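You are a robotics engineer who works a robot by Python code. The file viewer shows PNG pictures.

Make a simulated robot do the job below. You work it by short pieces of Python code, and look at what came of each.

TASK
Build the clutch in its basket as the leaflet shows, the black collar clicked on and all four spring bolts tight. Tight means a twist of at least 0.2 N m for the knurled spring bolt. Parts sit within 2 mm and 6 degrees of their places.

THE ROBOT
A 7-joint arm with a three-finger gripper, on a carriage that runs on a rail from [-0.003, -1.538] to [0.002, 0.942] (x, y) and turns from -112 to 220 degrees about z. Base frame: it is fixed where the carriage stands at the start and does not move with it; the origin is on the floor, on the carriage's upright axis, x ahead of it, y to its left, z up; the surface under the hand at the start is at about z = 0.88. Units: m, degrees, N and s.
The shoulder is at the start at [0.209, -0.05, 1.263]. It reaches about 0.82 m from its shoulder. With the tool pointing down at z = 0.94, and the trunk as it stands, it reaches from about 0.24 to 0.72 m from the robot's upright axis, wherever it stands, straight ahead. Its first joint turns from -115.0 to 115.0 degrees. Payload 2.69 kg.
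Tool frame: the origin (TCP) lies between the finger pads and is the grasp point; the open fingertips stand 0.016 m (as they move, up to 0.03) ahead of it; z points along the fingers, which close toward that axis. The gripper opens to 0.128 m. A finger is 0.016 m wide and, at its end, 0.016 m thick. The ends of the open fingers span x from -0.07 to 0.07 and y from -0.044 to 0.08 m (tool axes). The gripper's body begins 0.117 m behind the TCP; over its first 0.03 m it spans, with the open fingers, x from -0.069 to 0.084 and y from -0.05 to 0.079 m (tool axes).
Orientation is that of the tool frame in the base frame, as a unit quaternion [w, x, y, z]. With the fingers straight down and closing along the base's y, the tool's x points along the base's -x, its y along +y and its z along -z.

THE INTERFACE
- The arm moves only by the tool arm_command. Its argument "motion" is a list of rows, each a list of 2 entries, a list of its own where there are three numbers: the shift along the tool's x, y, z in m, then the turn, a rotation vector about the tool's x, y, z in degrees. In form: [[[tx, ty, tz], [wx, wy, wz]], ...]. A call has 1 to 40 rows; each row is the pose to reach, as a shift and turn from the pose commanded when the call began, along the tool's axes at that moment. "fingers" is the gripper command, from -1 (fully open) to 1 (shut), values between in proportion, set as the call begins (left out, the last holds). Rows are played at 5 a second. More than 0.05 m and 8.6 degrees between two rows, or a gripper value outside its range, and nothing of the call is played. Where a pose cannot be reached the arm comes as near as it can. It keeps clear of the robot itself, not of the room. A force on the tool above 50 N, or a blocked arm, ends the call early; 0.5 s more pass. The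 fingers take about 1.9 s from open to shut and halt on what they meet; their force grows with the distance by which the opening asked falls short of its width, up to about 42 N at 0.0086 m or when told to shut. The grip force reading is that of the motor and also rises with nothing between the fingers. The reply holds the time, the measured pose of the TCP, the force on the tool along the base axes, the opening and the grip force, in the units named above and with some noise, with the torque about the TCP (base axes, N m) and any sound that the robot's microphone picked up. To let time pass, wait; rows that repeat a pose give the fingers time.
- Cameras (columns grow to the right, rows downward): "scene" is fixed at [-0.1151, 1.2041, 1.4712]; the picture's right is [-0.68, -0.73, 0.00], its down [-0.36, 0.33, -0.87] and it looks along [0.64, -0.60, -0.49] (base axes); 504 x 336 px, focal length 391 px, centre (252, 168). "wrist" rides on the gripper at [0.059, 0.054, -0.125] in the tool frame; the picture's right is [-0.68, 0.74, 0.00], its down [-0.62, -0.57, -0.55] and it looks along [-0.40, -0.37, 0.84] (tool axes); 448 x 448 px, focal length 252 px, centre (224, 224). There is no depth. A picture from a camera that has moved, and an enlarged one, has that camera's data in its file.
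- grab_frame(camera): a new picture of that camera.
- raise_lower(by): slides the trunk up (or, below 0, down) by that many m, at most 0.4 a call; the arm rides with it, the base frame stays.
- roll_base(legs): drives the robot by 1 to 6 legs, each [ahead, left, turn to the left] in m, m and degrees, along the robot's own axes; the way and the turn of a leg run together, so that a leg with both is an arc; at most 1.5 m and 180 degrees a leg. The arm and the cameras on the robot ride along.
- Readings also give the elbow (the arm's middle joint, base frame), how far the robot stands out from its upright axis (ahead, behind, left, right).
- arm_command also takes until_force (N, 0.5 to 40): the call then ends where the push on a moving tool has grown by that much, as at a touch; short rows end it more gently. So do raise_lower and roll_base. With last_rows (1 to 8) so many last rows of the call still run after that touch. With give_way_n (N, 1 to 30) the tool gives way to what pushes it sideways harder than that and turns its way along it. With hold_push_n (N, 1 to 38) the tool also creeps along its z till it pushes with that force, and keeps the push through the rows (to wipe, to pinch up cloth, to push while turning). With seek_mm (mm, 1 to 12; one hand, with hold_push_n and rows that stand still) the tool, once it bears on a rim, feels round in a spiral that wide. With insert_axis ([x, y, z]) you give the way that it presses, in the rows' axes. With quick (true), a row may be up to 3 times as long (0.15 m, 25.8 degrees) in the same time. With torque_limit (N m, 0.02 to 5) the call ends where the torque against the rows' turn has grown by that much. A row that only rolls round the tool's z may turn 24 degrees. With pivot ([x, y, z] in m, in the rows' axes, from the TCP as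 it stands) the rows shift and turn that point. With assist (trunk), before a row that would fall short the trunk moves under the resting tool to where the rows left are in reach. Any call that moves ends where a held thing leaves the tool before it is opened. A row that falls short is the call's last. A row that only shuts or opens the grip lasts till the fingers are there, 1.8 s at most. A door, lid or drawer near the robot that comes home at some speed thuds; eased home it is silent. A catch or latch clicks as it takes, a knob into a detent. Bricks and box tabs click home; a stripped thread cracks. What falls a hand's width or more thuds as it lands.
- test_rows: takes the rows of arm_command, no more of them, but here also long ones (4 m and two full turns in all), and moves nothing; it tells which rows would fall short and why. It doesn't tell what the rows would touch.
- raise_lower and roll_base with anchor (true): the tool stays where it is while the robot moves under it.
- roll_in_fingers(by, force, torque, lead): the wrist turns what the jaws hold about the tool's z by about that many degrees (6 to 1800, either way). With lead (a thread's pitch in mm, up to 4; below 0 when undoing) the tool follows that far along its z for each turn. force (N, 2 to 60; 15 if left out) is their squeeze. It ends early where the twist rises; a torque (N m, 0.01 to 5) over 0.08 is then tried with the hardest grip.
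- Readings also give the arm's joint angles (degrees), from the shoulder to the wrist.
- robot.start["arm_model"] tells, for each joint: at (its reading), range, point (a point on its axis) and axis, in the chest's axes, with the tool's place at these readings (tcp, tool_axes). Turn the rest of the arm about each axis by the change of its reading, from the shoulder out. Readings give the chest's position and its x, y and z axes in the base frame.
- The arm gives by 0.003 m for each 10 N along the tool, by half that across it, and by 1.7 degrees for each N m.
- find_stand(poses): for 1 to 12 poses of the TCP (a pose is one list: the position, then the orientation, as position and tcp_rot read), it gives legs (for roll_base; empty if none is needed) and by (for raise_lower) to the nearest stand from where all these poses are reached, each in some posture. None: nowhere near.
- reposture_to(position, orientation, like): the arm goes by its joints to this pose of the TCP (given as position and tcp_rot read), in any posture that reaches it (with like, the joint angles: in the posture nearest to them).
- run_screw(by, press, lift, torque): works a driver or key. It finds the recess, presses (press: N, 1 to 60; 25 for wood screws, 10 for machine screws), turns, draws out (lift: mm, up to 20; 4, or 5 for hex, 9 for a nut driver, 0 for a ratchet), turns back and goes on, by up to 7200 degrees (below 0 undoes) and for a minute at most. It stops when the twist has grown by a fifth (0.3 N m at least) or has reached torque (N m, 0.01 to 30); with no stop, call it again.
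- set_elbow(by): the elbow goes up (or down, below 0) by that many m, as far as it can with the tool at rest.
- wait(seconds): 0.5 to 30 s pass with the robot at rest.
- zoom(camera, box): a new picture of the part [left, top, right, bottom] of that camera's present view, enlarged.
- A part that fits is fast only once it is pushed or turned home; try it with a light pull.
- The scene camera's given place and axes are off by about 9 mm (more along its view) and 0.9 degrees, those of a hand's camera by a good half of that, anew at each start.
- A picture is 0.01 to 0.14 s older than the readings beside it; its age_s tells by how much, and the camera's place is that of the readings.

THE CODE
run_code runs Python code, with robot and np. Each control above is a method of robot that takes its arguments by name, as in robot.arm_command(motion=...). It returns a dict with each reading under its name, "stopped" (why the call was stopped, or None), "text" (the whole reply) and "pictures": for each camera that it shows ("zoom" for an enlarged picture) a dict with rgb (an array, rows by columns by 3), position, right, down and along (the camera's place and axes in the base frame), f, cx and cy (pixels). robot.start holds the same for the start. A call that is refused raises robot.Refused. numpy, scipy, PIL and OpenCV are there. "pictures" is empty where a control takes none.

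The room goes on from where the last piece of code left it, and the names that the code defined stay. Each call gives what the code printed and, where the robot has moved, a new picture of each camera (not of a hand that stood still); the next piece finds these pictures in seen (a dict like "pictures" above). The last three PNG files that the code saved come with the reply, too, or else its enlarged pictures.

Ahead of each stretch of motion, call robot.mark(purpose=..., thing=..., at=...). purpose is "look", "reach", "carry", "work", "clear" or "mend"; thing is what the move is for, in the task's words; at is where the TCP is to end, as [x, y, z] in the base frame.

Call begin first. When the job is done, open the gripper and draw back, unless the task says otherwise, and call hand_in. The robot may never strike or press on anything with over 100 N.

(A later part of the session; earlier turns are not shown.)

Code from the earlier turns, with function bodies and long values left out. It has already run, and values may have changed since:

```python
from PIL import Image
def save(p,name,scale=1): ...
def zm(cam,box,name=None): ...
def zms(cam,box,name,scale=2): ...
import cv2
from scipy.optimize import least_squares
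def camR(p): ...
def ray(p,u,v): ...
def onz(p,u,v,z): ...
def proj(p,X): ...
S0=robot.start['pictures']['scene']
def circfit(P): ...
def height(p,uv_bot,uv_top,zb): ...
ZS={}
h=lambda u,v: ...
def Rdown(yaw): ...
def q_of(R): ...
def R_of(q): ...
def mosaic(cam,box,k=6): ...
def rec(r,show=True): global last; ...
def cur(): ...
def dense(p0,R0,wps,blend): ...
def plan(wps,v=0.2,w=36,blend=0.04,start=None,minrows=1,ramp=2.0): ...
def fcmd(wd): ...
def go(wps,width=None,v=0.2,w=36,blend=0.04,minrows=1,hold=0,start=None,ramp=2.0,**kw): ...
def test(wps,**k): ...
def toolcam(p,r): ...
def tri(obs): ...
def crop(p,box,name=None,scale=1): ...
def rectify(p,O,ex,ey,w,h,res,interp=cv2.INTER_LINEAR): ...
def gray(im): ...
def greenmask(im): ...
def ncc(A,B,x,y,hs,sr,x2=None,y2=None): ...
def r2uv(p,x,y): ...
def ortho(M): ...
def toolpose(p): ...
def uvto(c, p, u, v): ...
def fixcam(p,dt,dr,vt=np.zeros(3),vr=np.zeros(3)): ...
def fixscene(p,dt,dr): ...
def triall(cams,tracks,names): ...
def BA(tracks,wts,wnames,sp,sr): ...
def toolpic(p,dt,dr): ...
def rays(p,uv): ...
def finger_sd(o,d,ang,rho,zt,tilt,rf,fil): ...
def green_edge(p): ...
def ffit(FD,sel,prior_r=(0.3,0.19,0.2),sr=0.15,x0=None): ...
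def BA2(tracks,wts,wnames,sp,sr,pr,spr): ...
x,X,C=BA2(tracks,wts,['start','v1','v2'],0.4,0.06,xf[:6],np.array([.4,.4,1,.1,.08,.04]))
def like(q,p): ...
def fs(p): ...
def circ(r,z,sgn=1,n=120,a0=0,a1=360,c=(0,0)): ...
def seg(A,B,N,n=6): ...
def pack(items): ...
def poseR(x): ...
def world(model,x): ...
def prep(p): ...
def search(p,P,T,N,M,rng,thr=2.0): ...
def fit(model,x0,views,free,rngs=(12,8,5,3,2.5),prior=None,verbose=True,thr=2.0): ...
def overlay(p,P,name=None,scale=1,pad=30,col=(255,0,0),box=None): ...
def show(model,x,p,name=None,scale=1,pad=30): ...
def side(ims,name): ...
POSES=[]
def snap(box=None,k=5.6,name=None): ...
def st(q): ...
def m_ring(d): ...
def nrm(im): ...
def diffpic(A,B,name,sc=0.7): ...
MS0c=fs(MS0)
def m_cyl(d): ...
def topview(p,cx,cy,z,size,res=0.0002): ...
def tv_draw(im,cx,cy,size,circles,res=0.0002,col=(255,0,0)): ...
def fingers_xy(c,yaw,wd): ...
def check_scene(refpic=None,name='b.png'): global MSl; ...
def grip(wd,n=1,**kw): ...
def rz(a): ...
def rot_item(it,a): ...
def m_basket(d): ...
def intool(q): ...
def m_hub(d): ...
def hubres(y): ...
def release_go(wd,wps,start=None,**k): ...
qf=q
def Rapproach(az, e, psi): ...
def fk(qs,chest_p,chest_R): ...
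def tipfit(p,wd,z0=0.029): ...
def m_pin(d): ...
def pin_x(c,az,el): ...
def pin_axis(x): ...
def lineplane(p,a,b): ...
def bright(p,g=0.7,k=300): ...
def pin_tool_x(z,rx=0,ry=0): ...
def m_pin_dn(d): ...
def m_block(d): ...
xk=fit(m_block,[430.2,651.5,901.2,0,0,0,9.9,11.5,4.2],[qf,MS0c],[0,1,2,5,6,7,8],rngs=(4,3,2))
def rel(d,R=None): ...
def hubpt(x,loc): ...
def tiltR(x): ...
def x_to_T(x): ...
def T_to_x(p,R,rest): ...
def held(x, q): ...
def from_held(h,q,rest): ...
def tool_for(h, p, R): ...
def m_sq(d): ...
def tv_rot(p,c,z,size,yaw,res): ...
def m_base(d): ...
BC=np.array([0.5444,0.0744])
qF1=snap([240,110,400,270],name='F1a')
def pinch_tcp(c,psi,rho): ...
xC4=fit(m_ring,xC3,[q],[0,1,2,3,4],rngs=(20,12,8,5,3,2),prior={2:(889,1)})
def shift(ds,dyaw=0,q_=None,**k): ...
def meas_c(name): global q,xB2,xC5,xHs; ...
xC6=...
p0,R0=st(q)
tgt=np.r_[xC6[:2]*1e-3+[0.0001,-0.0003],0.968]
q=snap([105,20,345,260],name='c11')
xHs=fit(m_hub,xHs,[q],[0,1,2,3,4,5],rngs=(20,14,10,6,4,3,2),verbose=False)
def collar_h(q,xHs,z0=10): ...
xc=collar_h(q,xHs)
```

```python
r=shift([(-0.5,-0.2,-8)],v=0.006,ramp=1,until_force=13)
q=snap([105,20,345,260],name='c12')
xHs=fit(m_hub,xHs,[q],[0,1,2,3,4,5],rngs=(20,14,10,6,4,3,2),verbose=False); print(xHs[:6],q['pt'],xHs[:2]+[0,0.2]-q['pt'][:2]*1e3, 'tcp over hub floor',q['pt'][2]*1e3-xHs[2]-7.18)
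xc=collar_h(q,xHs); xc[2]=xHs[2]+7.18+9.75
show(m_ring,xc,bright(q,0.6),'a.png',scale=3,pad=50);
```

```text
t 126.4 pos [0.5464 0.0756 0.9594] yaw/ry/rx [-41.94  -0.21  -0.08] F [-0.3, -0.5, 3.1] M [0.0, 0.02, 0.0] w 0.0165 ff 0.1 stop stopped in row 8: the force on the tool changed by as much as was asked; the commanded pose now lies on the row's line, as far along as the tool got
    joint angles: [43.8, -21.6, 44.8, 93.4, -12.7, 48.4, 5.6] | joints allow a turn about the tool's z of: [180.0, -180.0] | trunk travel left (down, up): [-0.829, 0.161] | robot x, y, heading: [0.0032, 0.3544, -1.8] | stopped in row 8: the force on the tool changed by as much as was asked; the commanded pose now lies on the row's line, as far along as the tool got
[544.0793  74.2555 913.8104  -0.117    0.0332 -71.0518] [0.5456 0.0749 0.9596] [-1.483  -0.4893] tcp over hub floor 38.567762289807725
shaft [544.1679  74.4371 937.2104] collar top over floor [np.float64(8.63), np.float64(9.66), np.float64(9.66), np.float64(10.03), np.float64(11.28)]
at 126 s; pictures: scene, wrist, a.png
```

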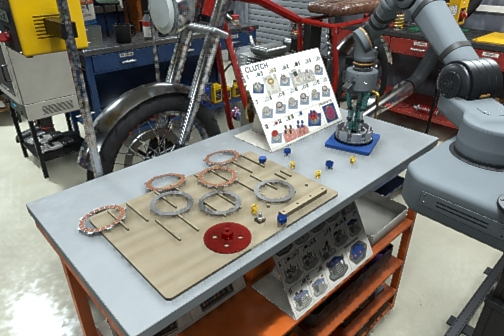

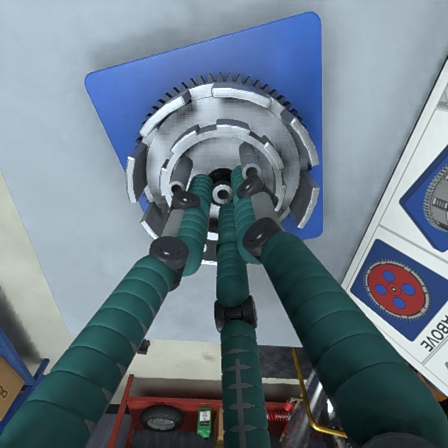

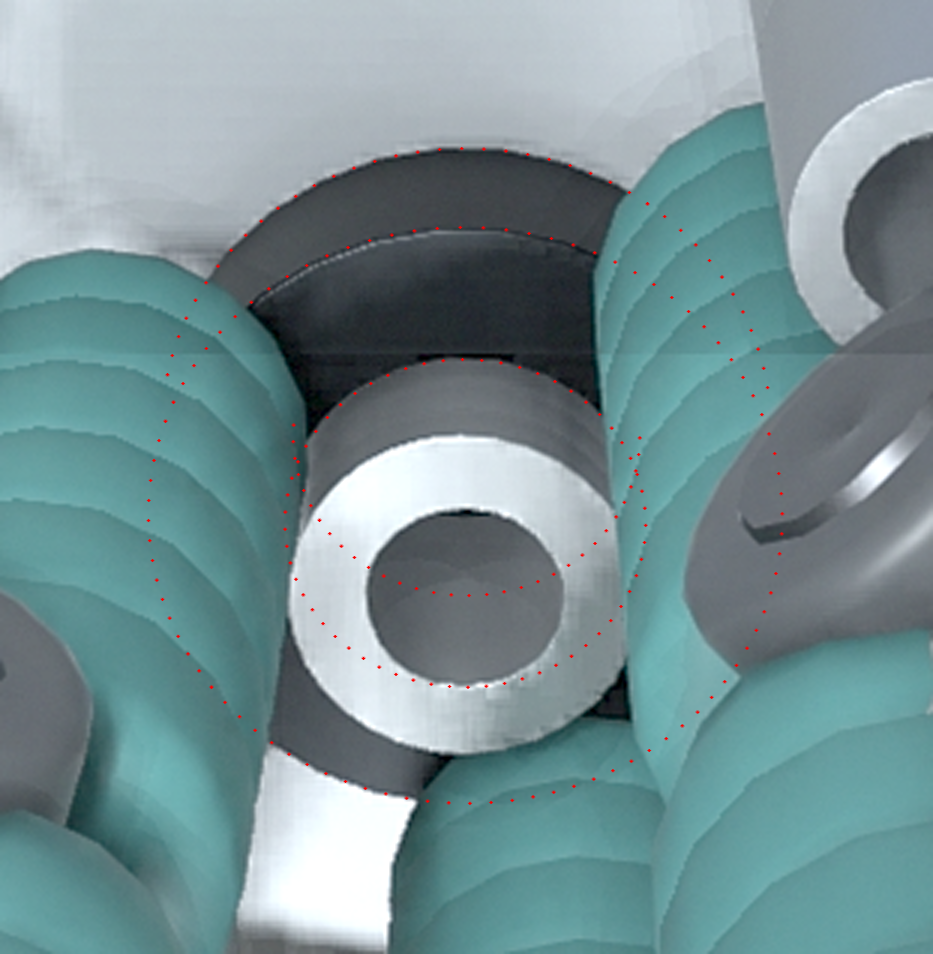

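```python
robot.mark(purpose='reach',thing='silver pin',at=[0.4305,0.6513,0.933])
p0,R0=st(q); H=np.array([0.4305,0.6513])
wp=[(p0+[-0.001,-0.0005,0.085],R0),([*H,1.01],Rdown(-42)),([*H,0.955],Rdown(-42))]
print(test(wp,blend=0.03))
r=go(wp,start=(p0,R0),blend=0.03,hold=1)
q=snap([145,100,305,260],name='p1'); print(q['pt'],POSES[-1])
xk3=fit(m_block,xk,[q],[0,1],rngs=(20,15,10,6,3,2))
xp=fit(m_pin,np.r_[xk3[:2],xk3[2]+3.2,0,0,0,9,3,4,12,3.5,11],[q],[0,1],rngs=(8,5,3,2))
show(m_pin,xp,q,'a.png',scale=3,pad=100);
```

```text
every row is in reach
t 130.8 pos [0.4297 0.6518 0.9537] yaw/ry/rx [-42.09   0.26  -0.02] F [0.6, -0.8, -0.2] M [-0.02, 0.01, -0.04] w 0.0165 ff 0.1 stop None
    joint angles: [-8.7, -45.3, 37.9, 111.4, -8.9, 35.8, 85.1] | joints allow a turn about the tool's z of: [90.0, -250.0] | trunk travel left (down, up): [-0.829, 0.161] | robot x, y, heading: [0.0032, 0.3544, -1.8]
[0.4306 0.6512 0.9546] (array([-0.0018,  0.0012, -0.0018]), array([ 0.0692, -0.0499, -0.1071]))
fit [430.63 651.25 901.06   0.     0.     0.26   9.85  10.62   4.19] 
 +- [0.06 0.04 0.   0.   0.   0.   0.   0.   0.  ] n [45] inl 32 med 0.5
fit [430.7  651.36 904.26   0.     0.     0.     9.     3.     4.    12.     3.5   11.  ] 
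 +- [0.03 0.03 0.   0.   0.   0.   0.   0.   0.   0.   0.   0.  ] n [85] inl 50 med 0.84
at 131 s; pictures: scene, wrist, a.png
```

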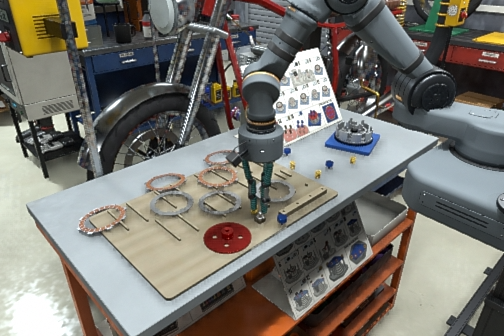

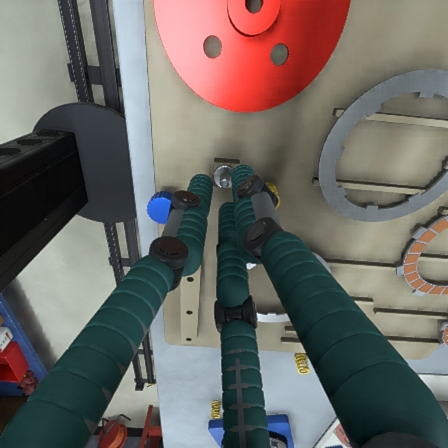

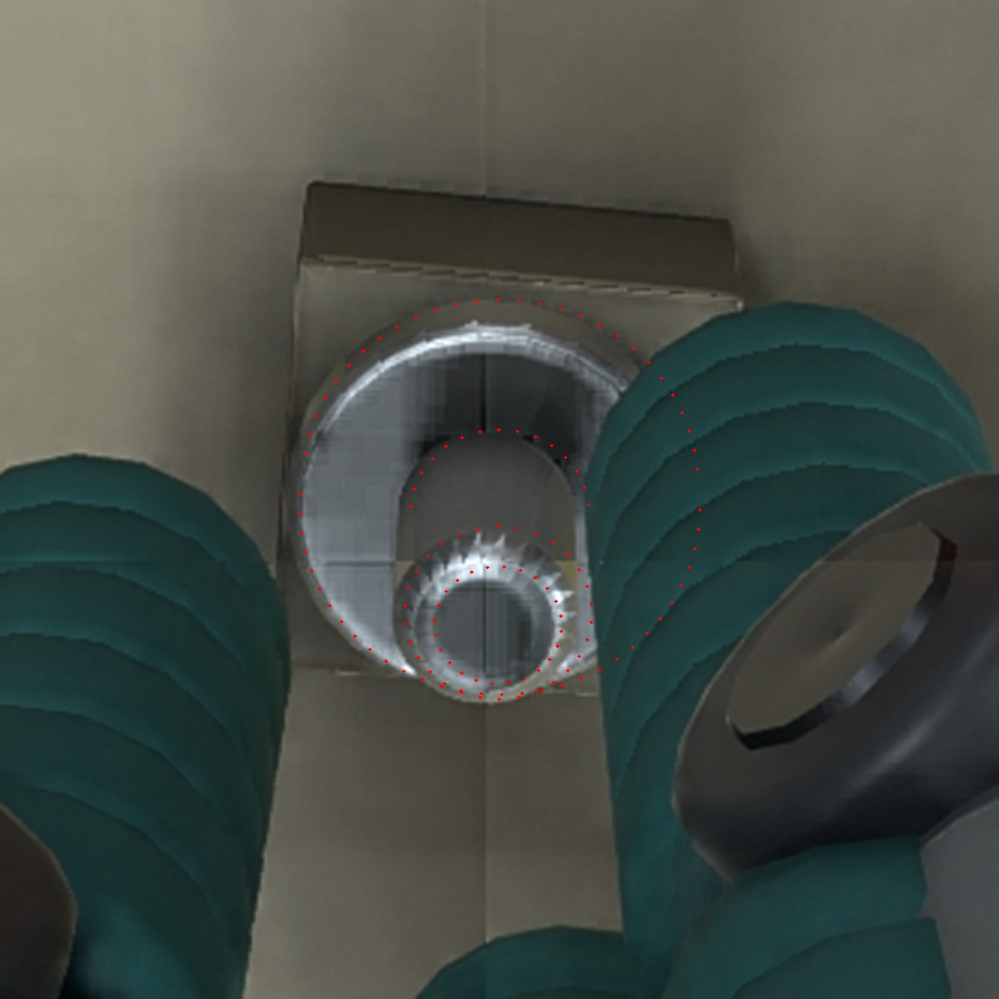

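```python
r=shift([(-0.3,0,-20.3)],v=0.025,hold=1,until_force=4)
r=grip(0.003)
q=snap([185,140,265,220],name='p2'); print(q['pt'])
robot.mark(purpose='carry',thing='silver pin',at=[*BC,0.970])
p0,R0=st(q)
wp=[(p0+[0,0,0.085],R0),([*BC,1.035],Rdown(-42)),([*BC,1.003],Rdown(-42))]
r=go(wp,start=(p0,R0),blend=0.025,hold=1)
q=snap([105,20,345,260],name='p3'); print(q['pt'],POSES[-1])
xHs=fit(m_hub,xHs,[q],[0,1,2,3,4,5],rngs=(20,14,10,6,4,3,2))
xq=fit(m_pin_dn,pin_tool_x(29.5),[intool(q)],[0,1,2],rngs=(8,5,3,2),prior={0:(0,0.2),1:(0,0.2)},thr=1.5)
show(m_hub,xHs,q,'a.png',pad=60);
```

```text
t 132.5 pos [0.4307 0.6524 0.9363] yaw/ry/rx [-42.09   0.21   0.08] F [0.8, -0.6, -0.7] M [0.01, -0.01, 0.0] w 0.0165 ff 0.2 stop None
    joint angles: [-8.5, -45.6, 41.0, 111.5, -7.7, 31.9, 86.1] | joints allow a turn about the tool's z of: [90.0, -260.0] | trunk travel left (down, up): [-0.829, 0.161] | robot x, y, heading: [0.0032, 0.3544, -1.8]
t 133.6 pos [0.4306 0.6523 0.9363] yaw/ry/rx [-42.09   0.21   0.08] F [0.2, 0.2, 0.5] M [0.0, -0.01, -0.03] w 0.0078 ff 31.4 stop None
    mean force: [0.35, -0.11, 0.22] | joint angles: [-8.5, -45.6, 41.0, 111.6, -7.7, 31.9, 86.1] | joints allow a turn about the tool's z of: [90.0, -260.0] | trunk travel left (down, up): [-0.829, 0.161] | robot x, y, heading: [0.0032, 0.3544, -1.8]
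[0.4307 0.6521 0.9362]
t 137.8 pos [0.5428 0.0755 1.0001] yaw/ry/rx [-42.09   0.43   0.16] F [1.1, -0.2, -0.5] M [0.03, -0.01, 0.0] w 0.0078 ff 35.8 stop None
    joint angles: [42.9, -20.2, 39.7, 92.0, -15.1, 56.7, 2.7] | joints allow a turn about the tool's z of: [180.0, -180.0] | trunk travel left (down, up): [-0.829, 0.161] | robot x, y, heading: [0.0032, 0.3544, -1.8]
[0.543  0.0755 1.0011] (array([-0.0004,  0.    , -0.002 ]), array([ 0.0195,  0.1639, -0.0409]))
fit [544.11  74.85 914.57  -0.08   0.12 -71.09  56.     2.68  42.48  39.98  36.17  17.72   6.18  29.58   4.98   3.21  47.72   7.18   7.91] 
 +- [0.02 0.02 0.06 0.03 0.03 0.04 0.   0.   0.   0.   0.   0.   0.   0.   0.   0.   0.   0.   0.  ] n [351] inl 286 med 0.31
fit [-0.04  0.05 29.7   0.    0.    0.    9.    3.    4.   12.    3.5  11.5 ] 
 +- [0.15 0.15 0.43 0.   0.   0.   0.   0.   0.   0.   0.   0.  ] n [14] inl 9 med 0.81
at 138 s; pictures: scene, wrist, a.png
```

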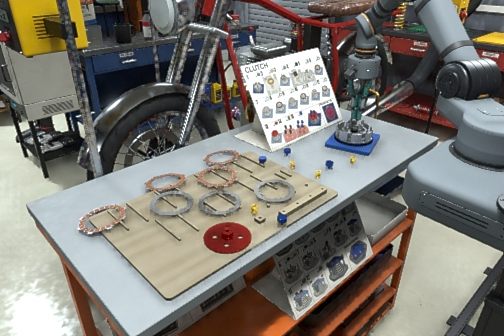

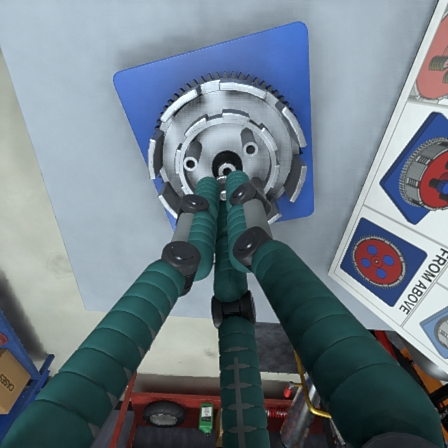

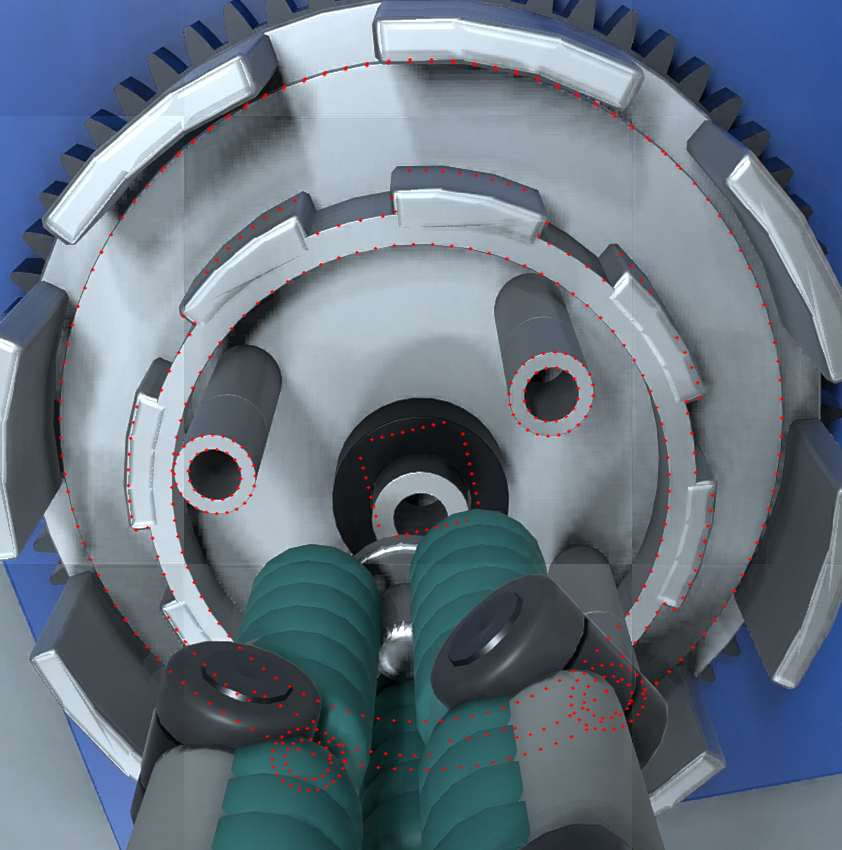

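```python
def meas_hub(name,box=[105,20,345,260]):
    global q,xHs
    q=snap(box,name=name)
    xHs=fit(m_hub,xHs,[q],[0,1,2,3,4,5],rngs=(20,14,10,6,4,3,2),verbose=False); print('hub',xHs[:6].round(2),'tcp',(q['pt']*1e3).round(2))
def foot_err(L,target_local):
    tgt=hubpt(xHs,target_local); f=q['pt']+q['Rt'][:,2]*L; e=(tgt-f)*1e3; print('target - foot',e.round(2)); return e
SH=poseR(xHs).T@np.array([0.12,0.22,0])+[0,0,23.4]
r=shift([(1.4,-0.5,-5),(1.4,-0.5,-15.5)],v=0.03,blend=0.003,hold=1)
meas_hub('p4'); e=foot_err(0.0455,SH)
u,v=proj(fs(S0),[*BC,0.945])[0]; sg=fs(zm('scene',[round(u)-21,round(v)-14,round(u)+21,round(v)+14])); save(sg,'a.png',2)
```

```text
t 139.2 pos [0.5479 0.0738 0.9867] yaw/ry/rx [-42.09   0.32   0.12] F [-0.1, 0.3, -0.7] M [0.02, 0.0, 0.02] w 0.0078 ff 35.3 stop None
    joint angles: [42.7, -20.0, 41.8, 91.6, -14.5, 54.6, 3.3] | joints allow a turn about the tool's z of: [180.0, -180.0] | trunk travel left (down, up): [-0.829, 0.161] | robot x, y, heading: [0.0032, 0.3544, -1.8]
hub [544.9   73.31 914.37  -0.13   0.12 -71.08] tcp [547.77  73.07 986.76]
target - foot [-2.5   0.45 -3.49]
at 139 s; pictures: scene, wrist, a.png
```

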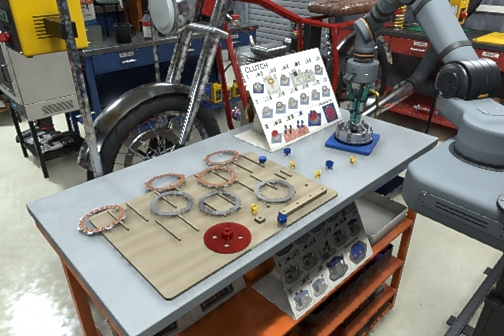

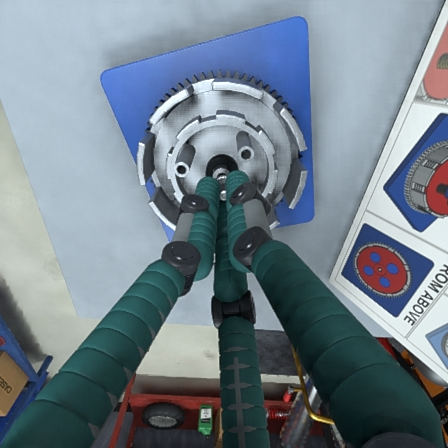

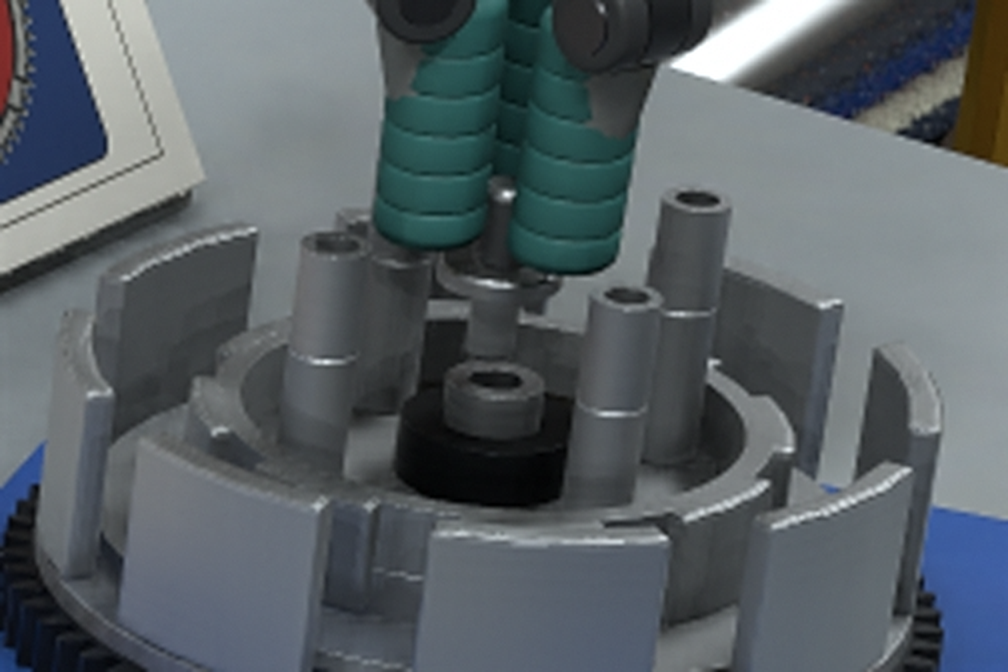

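```python
r=shift([(-2.0,0.35,-2.0)],v=0.02,hold=1)
meas_hub('p5'); e=foot_err(0.0455,SH)
sg=fs(zm('scene',[round(u)-21,round(v)-14,round(u)+21,round(v)+14])); save(sg,'a.png',2)
```

```text
t 140.0 pos [0.5453 0.0736 0.985 ] yaw/ry/rx [-42.09   0.21   0.08] F [-0.3, -0.9, -0.6] M [0.02, 0.01, 0.03] w 0.0078 ff 35.3 stop None
    joint angles: [42.9, -20.1, 41.7, 92.4, -14.2, 53.8, 3.5] | joints allow a turn about the tool's z of: [180.0, -180.0] | trunk travel left (down, up): [-0.829, 0.161] | robot x, y, heading: [0.0032, 0.3544, -1.8]
hub [544.19  74.34 914.83  -0.1    0.08 -71.14] tcp [545.04  73.9  985.65]
target - foot [-0.56  0.65 -1.92]
at 140 s; pictures: scene, wrist, a.png
```

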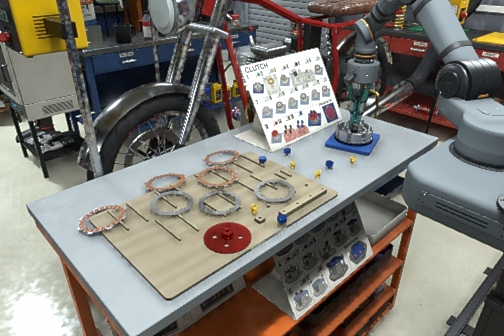

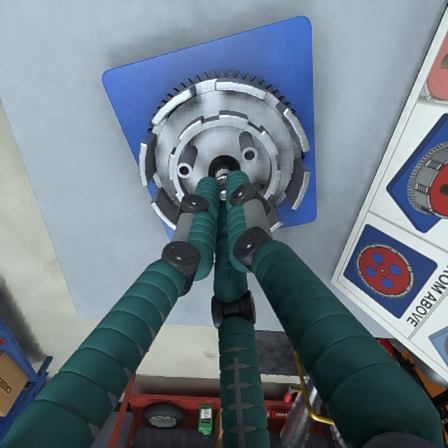

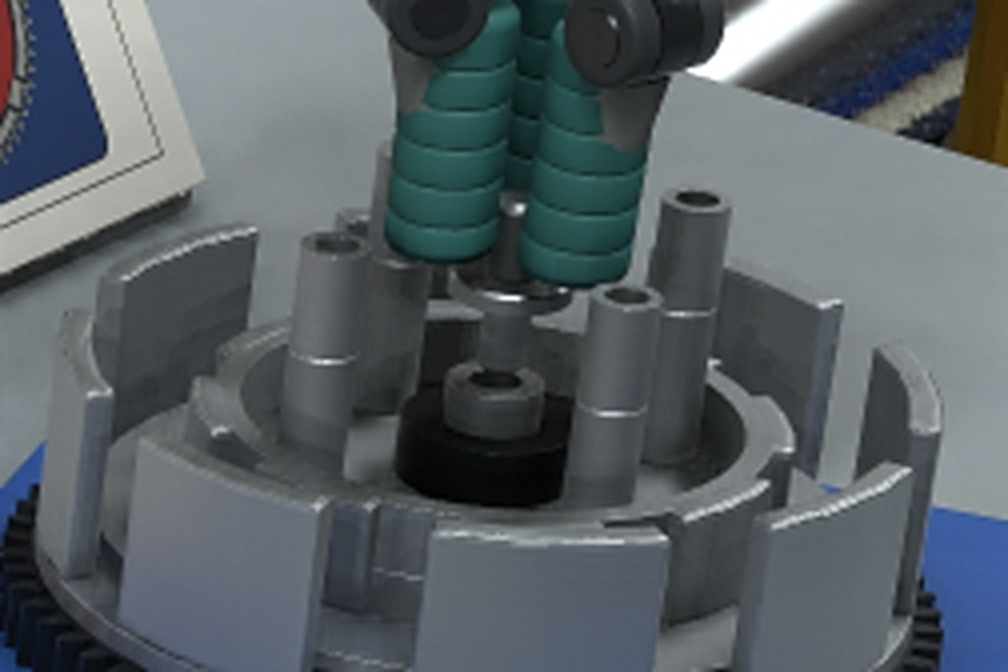

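```python
def align_scene(sg,model,x,rngs=(10,6,4,3,2)):
    """shift the scene camera across its view so the known object matches"""
    s=dict(sg)
    for rng in rngs:
        P,T,N,M=world(model,x); i,tg,n=search(s,P,T,N,M,rng); d=np.zeros(2)
        e0=((tg-proj(s,P[i]))*n).sum(1)
        for it in range(8):
            e=e0-n@d; w=1/(1+(e/max(0.5,rng/5))**2); d=d+np.linalg.solve(n.T@(n*w[:,None]),n.T@(w*e))
        s['cx']+=d[0]; s['cy']+=d[1]
    return s
def m_pin2(d):
    rf,tf,ru,lu,rl,ll=np.array(d[:6])*1e-3
    P,T,N,M=m_pin(d); it=[(P[M==k_],T[M==k_],N[M==k_],k_) for k_ in (-1,0,1)]
    it.append(circ(rl,-tf-ll,1,30)+(1,))
    for a in (210,30):
        u_=np.array([np.cos(np.radians(a)),np.sin(np.radians(a)),0]); it.append(seg(u_*rl+[0,0,-tf-0.003],u_*rl+[0,0,-tf-ll],u_,8)+(0,))
    return pack(it)
sga=align_scene(sg,m_hub,xHs); print(sga['cx']-sg['cx'],sga['cy']-sg['cy'])
c0=(q['pt']+q['Rt'][:,2]*0.031)*1e3
best=None
for zz in (-1,0,1):
    x_=fit(m_pin2,np.r_[c0+[-0.2,-0.4,zz],-2,1.5,0,9,3,4,12,3.5,11],[q,sga],[0,1,2,3,4,11],rngs=(4,3,2),prior={11:(11,0.5)},thr=1.5)
foot=x_[:3]+poseR(x_)@[0,0,-14]; print('foot',foot,'target',hubpt(xHs,SH)*1e3)
side([show(m_pin2,x_,bright(q),scale=4,pad=40),show(m_pin2,x_,bright(sga),scale=6,pad=20)],'a.png')
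```

```text
0.16268170993453168 -3.44210823919218
fit [544.66  73.53 953.84  -1.57   1.11   0.     9.     3.     4.    12.     3.5   10.77] 
 +- [0.05 0.05 0.09 0.31 0.26 0.   0.   0.   0.   0.   0.   0.13] n [30, 70] inl 83 med 0.31
fit [544.71  73.46 953.7   -0.9    1.67   0.     9.     3.     4.    12.     3.5   10.61] 
 +- [0.05 0.06 0.1  0.38 0.27 0.   0.   0.   0.   0.   0.   0.14] n [32, 70] inl 84 med 0.41
fit [544.69  73.63 956.08  -1.19   1.43   0.     9.     3.     4.    12.     3.5   10.84] 
 +- [0.06 0.08 0.12 0.37 0.32 0.   0.   0.   0.   0.   0.   0.22] n [20, 38] inl 42 med 0.44
foot [544.3362  73.3441 942.0915] target [544.3405  74.5987 938.2329]
at 140 s; pictures: a.png
```

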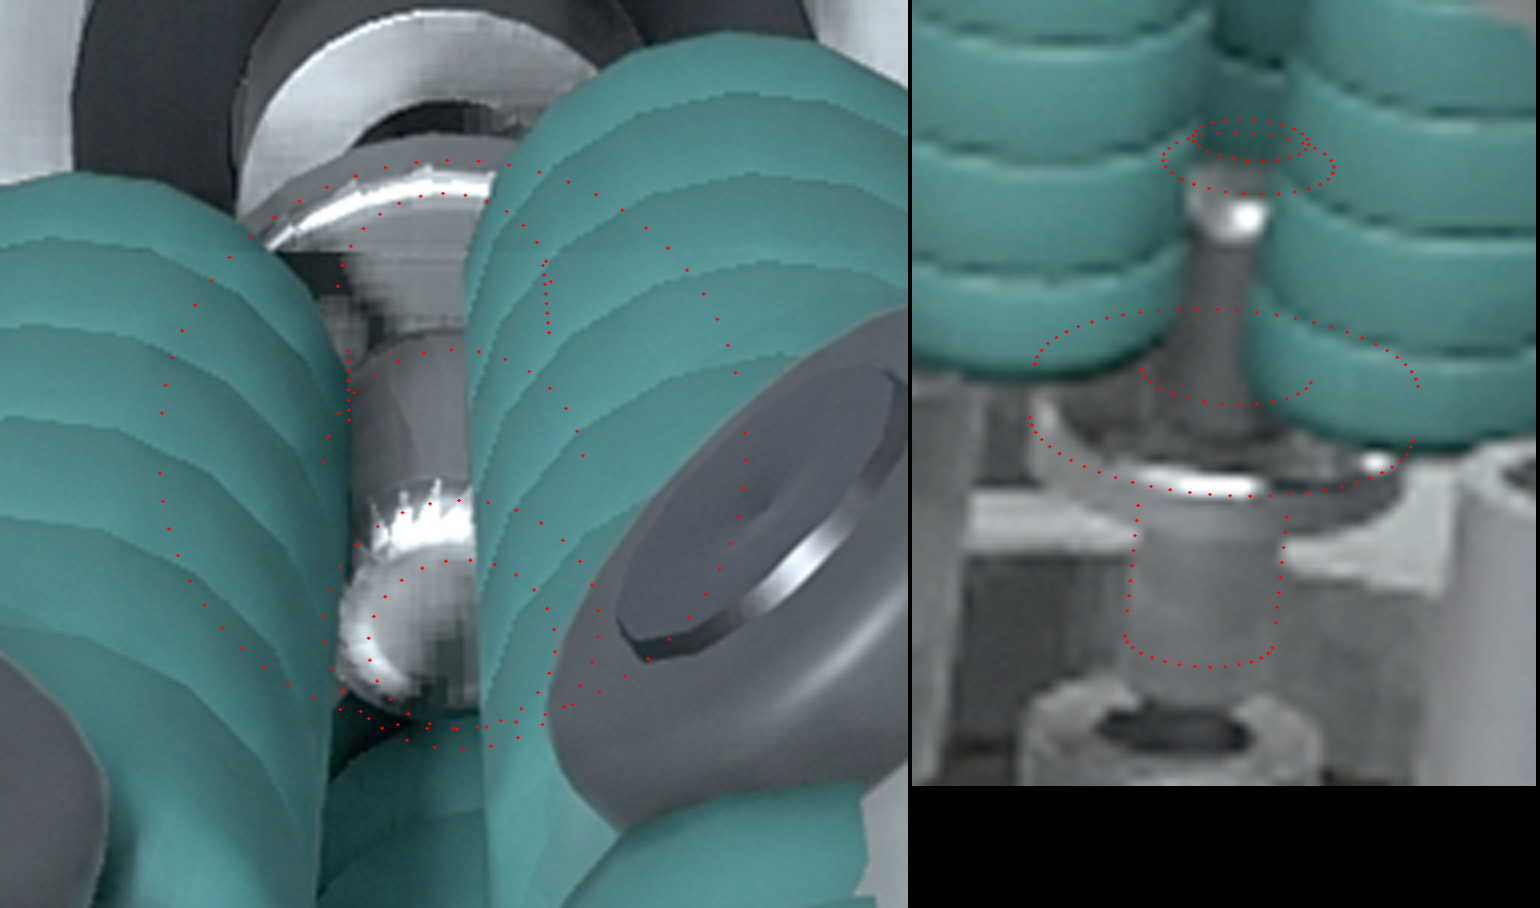

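```python
r=shift([(0.1,1.3,-0.3),(0.1,1.3,-15)],v=0.008,blend=0.0005,ramp=1,until_force=3)
meas_hub('p6'); e=foot_err(0.0455,SH)
sg=fs(zm('scene',[round(u)-21,round(v)-14,round(u)+21,round(v)+14])); save(sg,'a.png',2)
```

```text
t 142.9 pos [0.5434 0.0736 0.9718] yaw/ry/rx [-42.09   0.21   0.08] F [0.0, -0.3, 1.2] M [0.0, 0.04, 0.01] w 0.0078 ff 35.5 stop stopped in row 11: the force on the tool changed by as much as was asked; the commanded pose now lies on the row's line, as far along as the tool got
    joint angles: [42.8, -20.2, 43.2, 93.2, -13.4, 51.1, 4.3] | joints allow a turn about the tool's z of: [180.0, -180.0] | trunk travel left (down, up): [-0.828, 0.162] | robot x, y, heading: [0.0032, 0.3544, -1.8] | stopped in row 11: the force on the tool changed by as much as was asked; the commanded pose now lies on the row's line, as far along as the tool got
hub [543.41  73.55 914.27  -0.14   0.09 -71.1 ] tcp [543.58  74.03 971.86]
target - foot [ 0.16 -0.25 11.31]
at 143 s; pictures: scene, wrist, a.png
```

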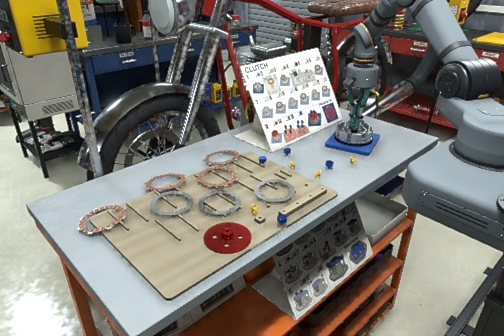

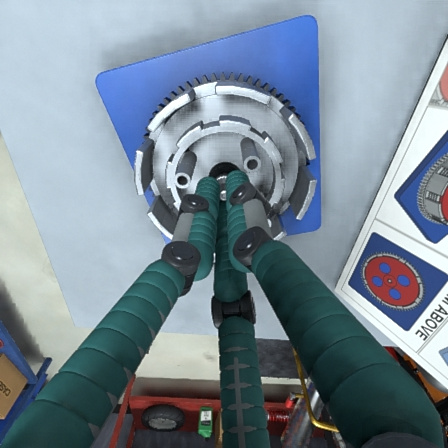

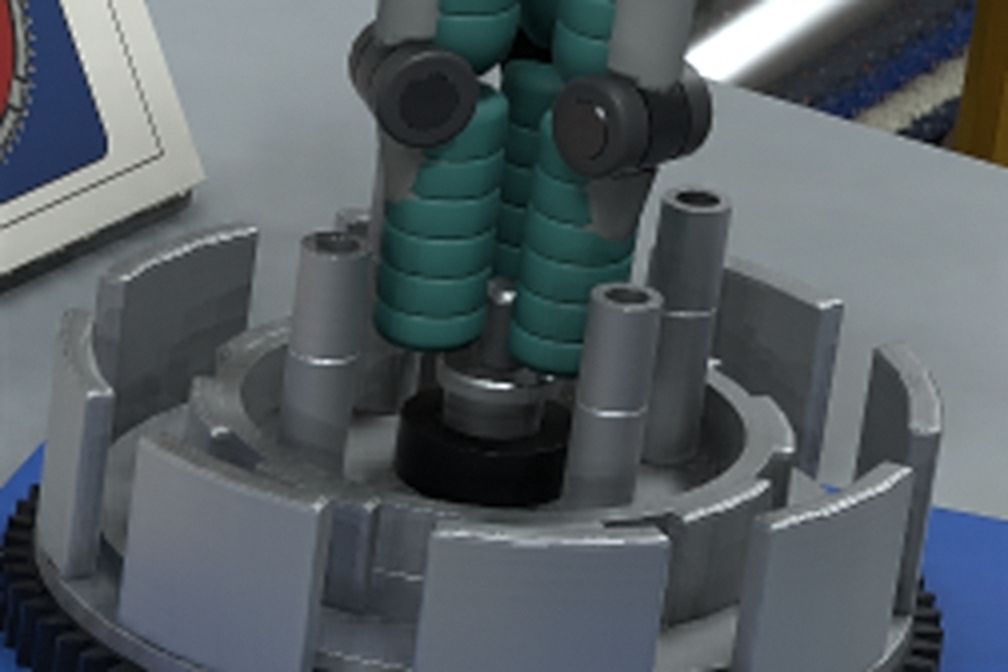

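```python
def m_fric(d):
    ro,ri,t,rt,hw=np.array(d[:5])*1e-3; ag=np.degrees(np.arcsin(hw/ro))
    it=[circ(ri,0,-1,96)+(-1,),circ(ri,-t,-1,96)+(1,)]
    one=[circ(ro,0,1,10,ag+2,45-ag-2)+(-1,),circ(ro,-t,1,10,ag+2,45-ag-2)+(1,),seg([rt,-hw,0],[rt,hw,0],[1,0,0],5)+(-1,),seg([rt,-hw,-t],[rt,hw,-t],[1,0,0],5)+(1,)]
    for s in (1,-1): one+=[seg([ro+0.0008,s*hw,0],[rt,s*hw,0],[0,s,0],4)+(-1,),seg([ro+0.0008,s*hw,-t],[rt,s*hw,-t],[0,s,0],4)+(1,)]
    for k_ in range(8): it+=[rot_item(o,45*k_) for o in one]
    return pack(it)
def m_steel(d):
    ro,ri,t,rt,hw=np.array(d[:5])*1e-3; ag=np.degrees(np.arcsin(hw/ri))
    it=[circ(ro,0,1,120)+(-1,),circ(ro,-t,1,120)+(1,)]
    one=[circ(ri,0,-1,8,ag+2,45-ag-2)+(-1,),circ(ri,-t,-1,8,ag+2,45-ag-2)+(1,),seg([rt,-hw,0],[rt,hw,0],[-1,0,0],5)+(-1,),seg([rt,-hw,-t],[rt,hw,-t],[-1,0,0],5)+(1,)]
    for s in (1,-1): one+=[seg([ri-0.0006,s*hw,0],[rt,s*hw,0],[0,s,0],3)+(-1,),seg([ri-0.0006,s*hw,-t],[rt,s*hw,-t],[0,s,0],3)+(1,)]
    for k_ in range(8): it+=[rot_item(o,45*k_) for o in one]
    return pack(it)
def pnp(p,uvs,r,x0,sgn=1,ks=None):
    ks=ks or list(range(len(uvs)))
    def f(y):
        P=np.array([[r*np.cos(np.radians(45*k_*sgn)),r*np.sin(np.radians(45*k_*sgn)),0] for k_ in ks])@poseR(y).T+y[:3]*1e-3
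        return np.r_[(proj(p,P)-np.array(uvs)).ravel(),(y[2]-x0[2])/1.0]
    best=min((least_squares(f,np.r_[x0[:5],a]) for a in range(0,360,45)),key=lambda s:s.cost); y=best.x; y[5]%=45; return y,best.cost
def zs(key): p=fs(ZS[key]); return crop(p,[0,0,504,336],None,2)
PL={}
PL['F1']=pnp(zs('F1'),[(255,327),(360,366),(530,322),(655,232),(661,149),(560,120),(406,155),(278,242)],0.062,[700,930,894,0,0])
PL['F2']=pnp(zs('F2'),[(144,201),(163,269),(314,290),(505,248),(610,171),(580,106),(435,91),(262,127)],0.062,[745,725,891,0,0])
PL['F3']=pnp(zs('F3'),[(261,168),(329,214),(486,215),(636,163),(682,100),(607,58),(318,103)],0.062,[755,510,891,0,0],ks=[0,1,2,3,4,5,7])
PL['F4']=pnp(zs('F3'),[(196,402),(326,466),(515,461),(646,387),(638,297),(510,241),(336,248),(205,313)],0.062,[662,605,898,0,0])
PL['S1']=pnp(zs('F2'),[(272,420),(296,492),(412,522),(548,491),(620,423),(593,351),(479,327),(347,354)],0.0405,[638,775,897,0,0])
PL['S2']=pnp(zs('red'),[(274,118),(307,184),(415,211),(537,186),(592,122),(556,61),(333,58)],0.0405,[553,685,897,0,0],ks=[0,1,2,3,4,5,7])
PL['S3']=pnp(zs('pin'),[(163,172),(222,238),(345,262),(462,232),(498,164),(438,108),(317,83),(203,111)],0.0405,[497,540,897,0,0])
XP={}
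for k_,(y,c_) in PL.items():
    m=m_fric if k_[0]=='F' else m_steel; d=[56,43.5,3,62,6] if k_[0]=='F' else [56,43.5,2,40.5,4.5]
    vs=[MS0c]+{'F1':[qF1],'F2':[],'F3':[C['v2']],'F4':[C['v2']],'S1':[],'S2':[qf],'S3':[qf,C['v2']]}[k_]
    print(k_,y.round(1),round(c_,1))
    XP[k_]=fit(m,np.r_[y,d],vs,[0,1,2,3,4,5,7,8,9,10],rngs=(14,10,6,4,3,2),prior={8:(d[2],0.3),9:(d[3],0.5),10:(d[4],0.3),7:(43.5,0.3)})
overlay(MS0c,np.vstack([world(m_fric if k_[0]=='F' else m_steel,x_)[0] for k_,x_ in XP.items()]),'a.png',scale=1.3);
```

```text
F1 [708.6 929.6 892.   -5.    6.2  37.8] 12.2
fit [708.62 929.64 892.34  -5.49   6.5   37.64  56.    44.33   0.65  62.06   5.85] 
 +- [0.05 0.04 0.07 0.05 0.05 0.04 0.   0.04 0.07 0.05 0.04] n [279, 246] inl 482 med 0.28
F2 [755.2 715.5 890.6   0.4   8.3  43.7] 6.7
fit [741.32 723.47 900.25   0.22   8.61  43.43  56.    43.9    2.23  61.51   5.74] 
 +- [2.09 1.17 1.35 0.07 0.07 0.12 0.   0.16 0.13 0.17 0.12] n [275] inl 260 med 0.14
F3 [763.8 495.4 890.6  -1.7   8.3   9.5] 3.7
fit [761.58 497.2  892.39  -2.02   8.26   9.16  56.    44.4    2.48  62.03   5.81] 
 +- [0.12 0.06 0.11 0.06 0.06 0.07 0.   0.08 0.09 0.1  0.07] n [261, 150] inl 334 med 0.36
F4 [663.6 595.6 899.6  -0.1   0.   28. ] 7.1
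fit [665.1  594.37 899.    -0.31  -0.19  27.76  56.    44.4    2.45  61.9    5.92] 
 +- [0.06 0.04 0.09 0.08 0.07 0.06 0.   0.06 0.11 0.07 0.05] n [273, 93] inl 312 med 0.36
S1 [637.8 770.8 899.8  -0.6   0.    0.7] 27.3
fit [634.29 772.91 902.69  -0.02   0.01   0.98  56.    43.78   2.05  40.45   4.38] 
 +- [1.19 0.68 0.86 0.09 0.09 0.15 0.   0.12 0.14 0.14 0.11] n [269] inl 260 med 0.1
S2 [553.5 677.3 900.2  -0.6   0.   44.7] 27.0
fit [555.62 675.97 898.89  -0.2   -0.08  44.87  56.    44.12   2.26  40.76   4.46] 
 +- [0.09 0.06 0.1  0.08 0.08 0.11 0.   0.07 0.11 0.09 0.08] n [268, 107] inl 312 med 0.28
S3 [ 494.4  532.   900.8 1338.9  527.8    3.5] 42.0
fit [ 495.67  531.05  900.22 1438.59  -40.31    3.11   56.     43.91    2.2    40.67    4.42] 
 +- [ 0.05  0.05  0.07  2.16 76.27  0.06  0.    0.05  0.09  0.06  0.05] n [267, 252, 32] inl 479 med 0.3
at 143 s; pictures: a.png
```

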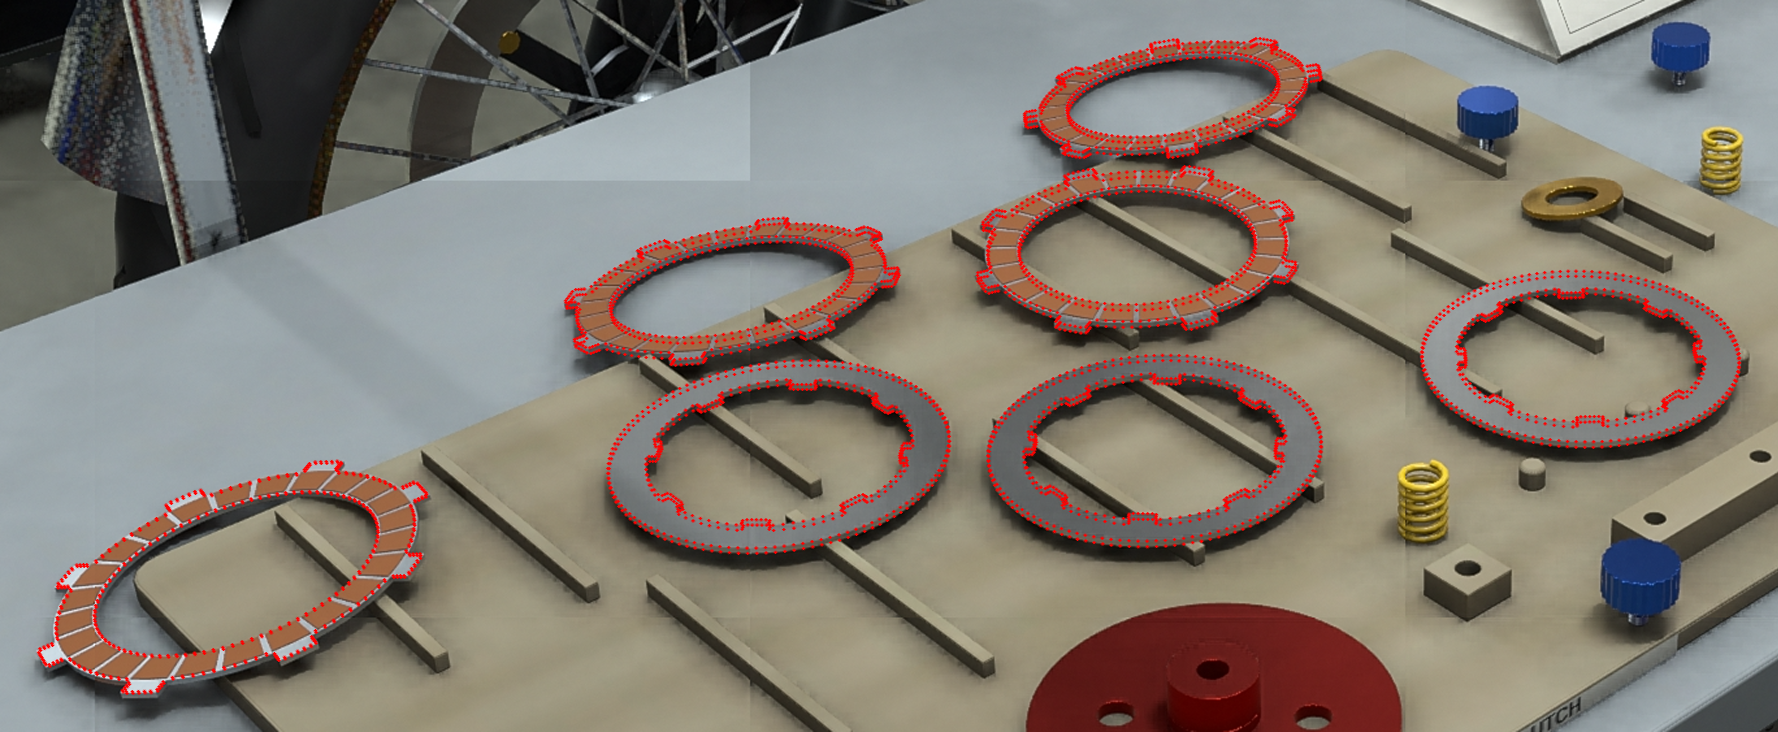

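```python
XP['S3']=fit(m_steel,[495.7,531.1,900.2,0,0,3.1,56,44,2.2,40.7,4.45],[MS0c,qf,C['v2']],[0,1,2,3,4,5],rngs=(8,6,4,3,2))
XP['S1']=fit(m_steel,[639.3,770,899,0,0,1,56,44,2.2,40.7,4.45],[MS0c],[0,1,2,3,4,5],rngs=(8,6,4,3,2),prior={2:(899,0.05)})
XP['F2']=fit(m_fric,[754,716,891.5,0.2,8.5,43.5,56,44.3,2.5,62,5.85],[MS0c],[0,1,2,3,4,5],rngs=(8,6,4,3,2),prior={2:(891.8,0.05)})
XP['F1'][8]=2.5
def pinch_fingers(c,ang,wd):
    a=np.radians(ang); t=np.array(c[:2])+0.0535*np.array([np.cos(a),np.sin(a)]); return fingers_xy(t,ang+180-90,wd)
cs_=pinch_fingers(XP['F4'][:2]*1e-3,162.8,0.028)+pinch_fingers(XP['F4'][:2]*1e-3,207.8,0.028)+pinch_fingers(XP['F3'][:2]*1e-3,189.2,0.028)+pinch_fingers(XP['F2'][:2]*1e-3,178.5,0.028)+pinch_fingers(XP['F1'][:2]*1e-3,217.6,0.028)
im=tv_draw(topview(MS0c,0.62,0.70,0.896,0.6,0.0004),0.62,0.70,0.6,cs_,0.0004)
for g_ in np.arange(0.35,1.0,0.05):
    cv2.putText(im,'%.2f'%g_,(int((g_-0.32)/0.0004),1490),0,0.5,(255,255,0),1); cv2.putText(im,'%.2f'%g_,(2,int((1.0-g_)/0.0004)),0,0.5,(255,255,0),1)
Image.fromarray(im).save('a.png')
```

```text
fit [495.71 531.01 900.18  -0.81   0.05   3.09  56.    44.     2.2   40.7    4.45] 
 +- [0.04 0.04 0.06 0.07 0.07 0.06 0.   0.   0.   0.   0.  ] n [267, 249, 33] inl 481 med 0.34
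fit [639.29 770.08 899.01  -0.13  -0.19   1.    56.    44.     2.2   40.7    4.45] 
 +- [0.09 0.07 0.05 0.09 0.07 0.17 0.   0.   0.   0.   0.  ] n [269] inl 256 med 0.21
fit [754.38 716.18 891.8    0.06   8.39  43.33  56.    44.3    2.5   62.     5.85] 
 +- [0.11 0.09 0.05 0.08 0.07 0.14 0.   0.   0.   0.   0.  ] n [277] inl 250 med 0.31
at 143 s; pictures: a.png
```

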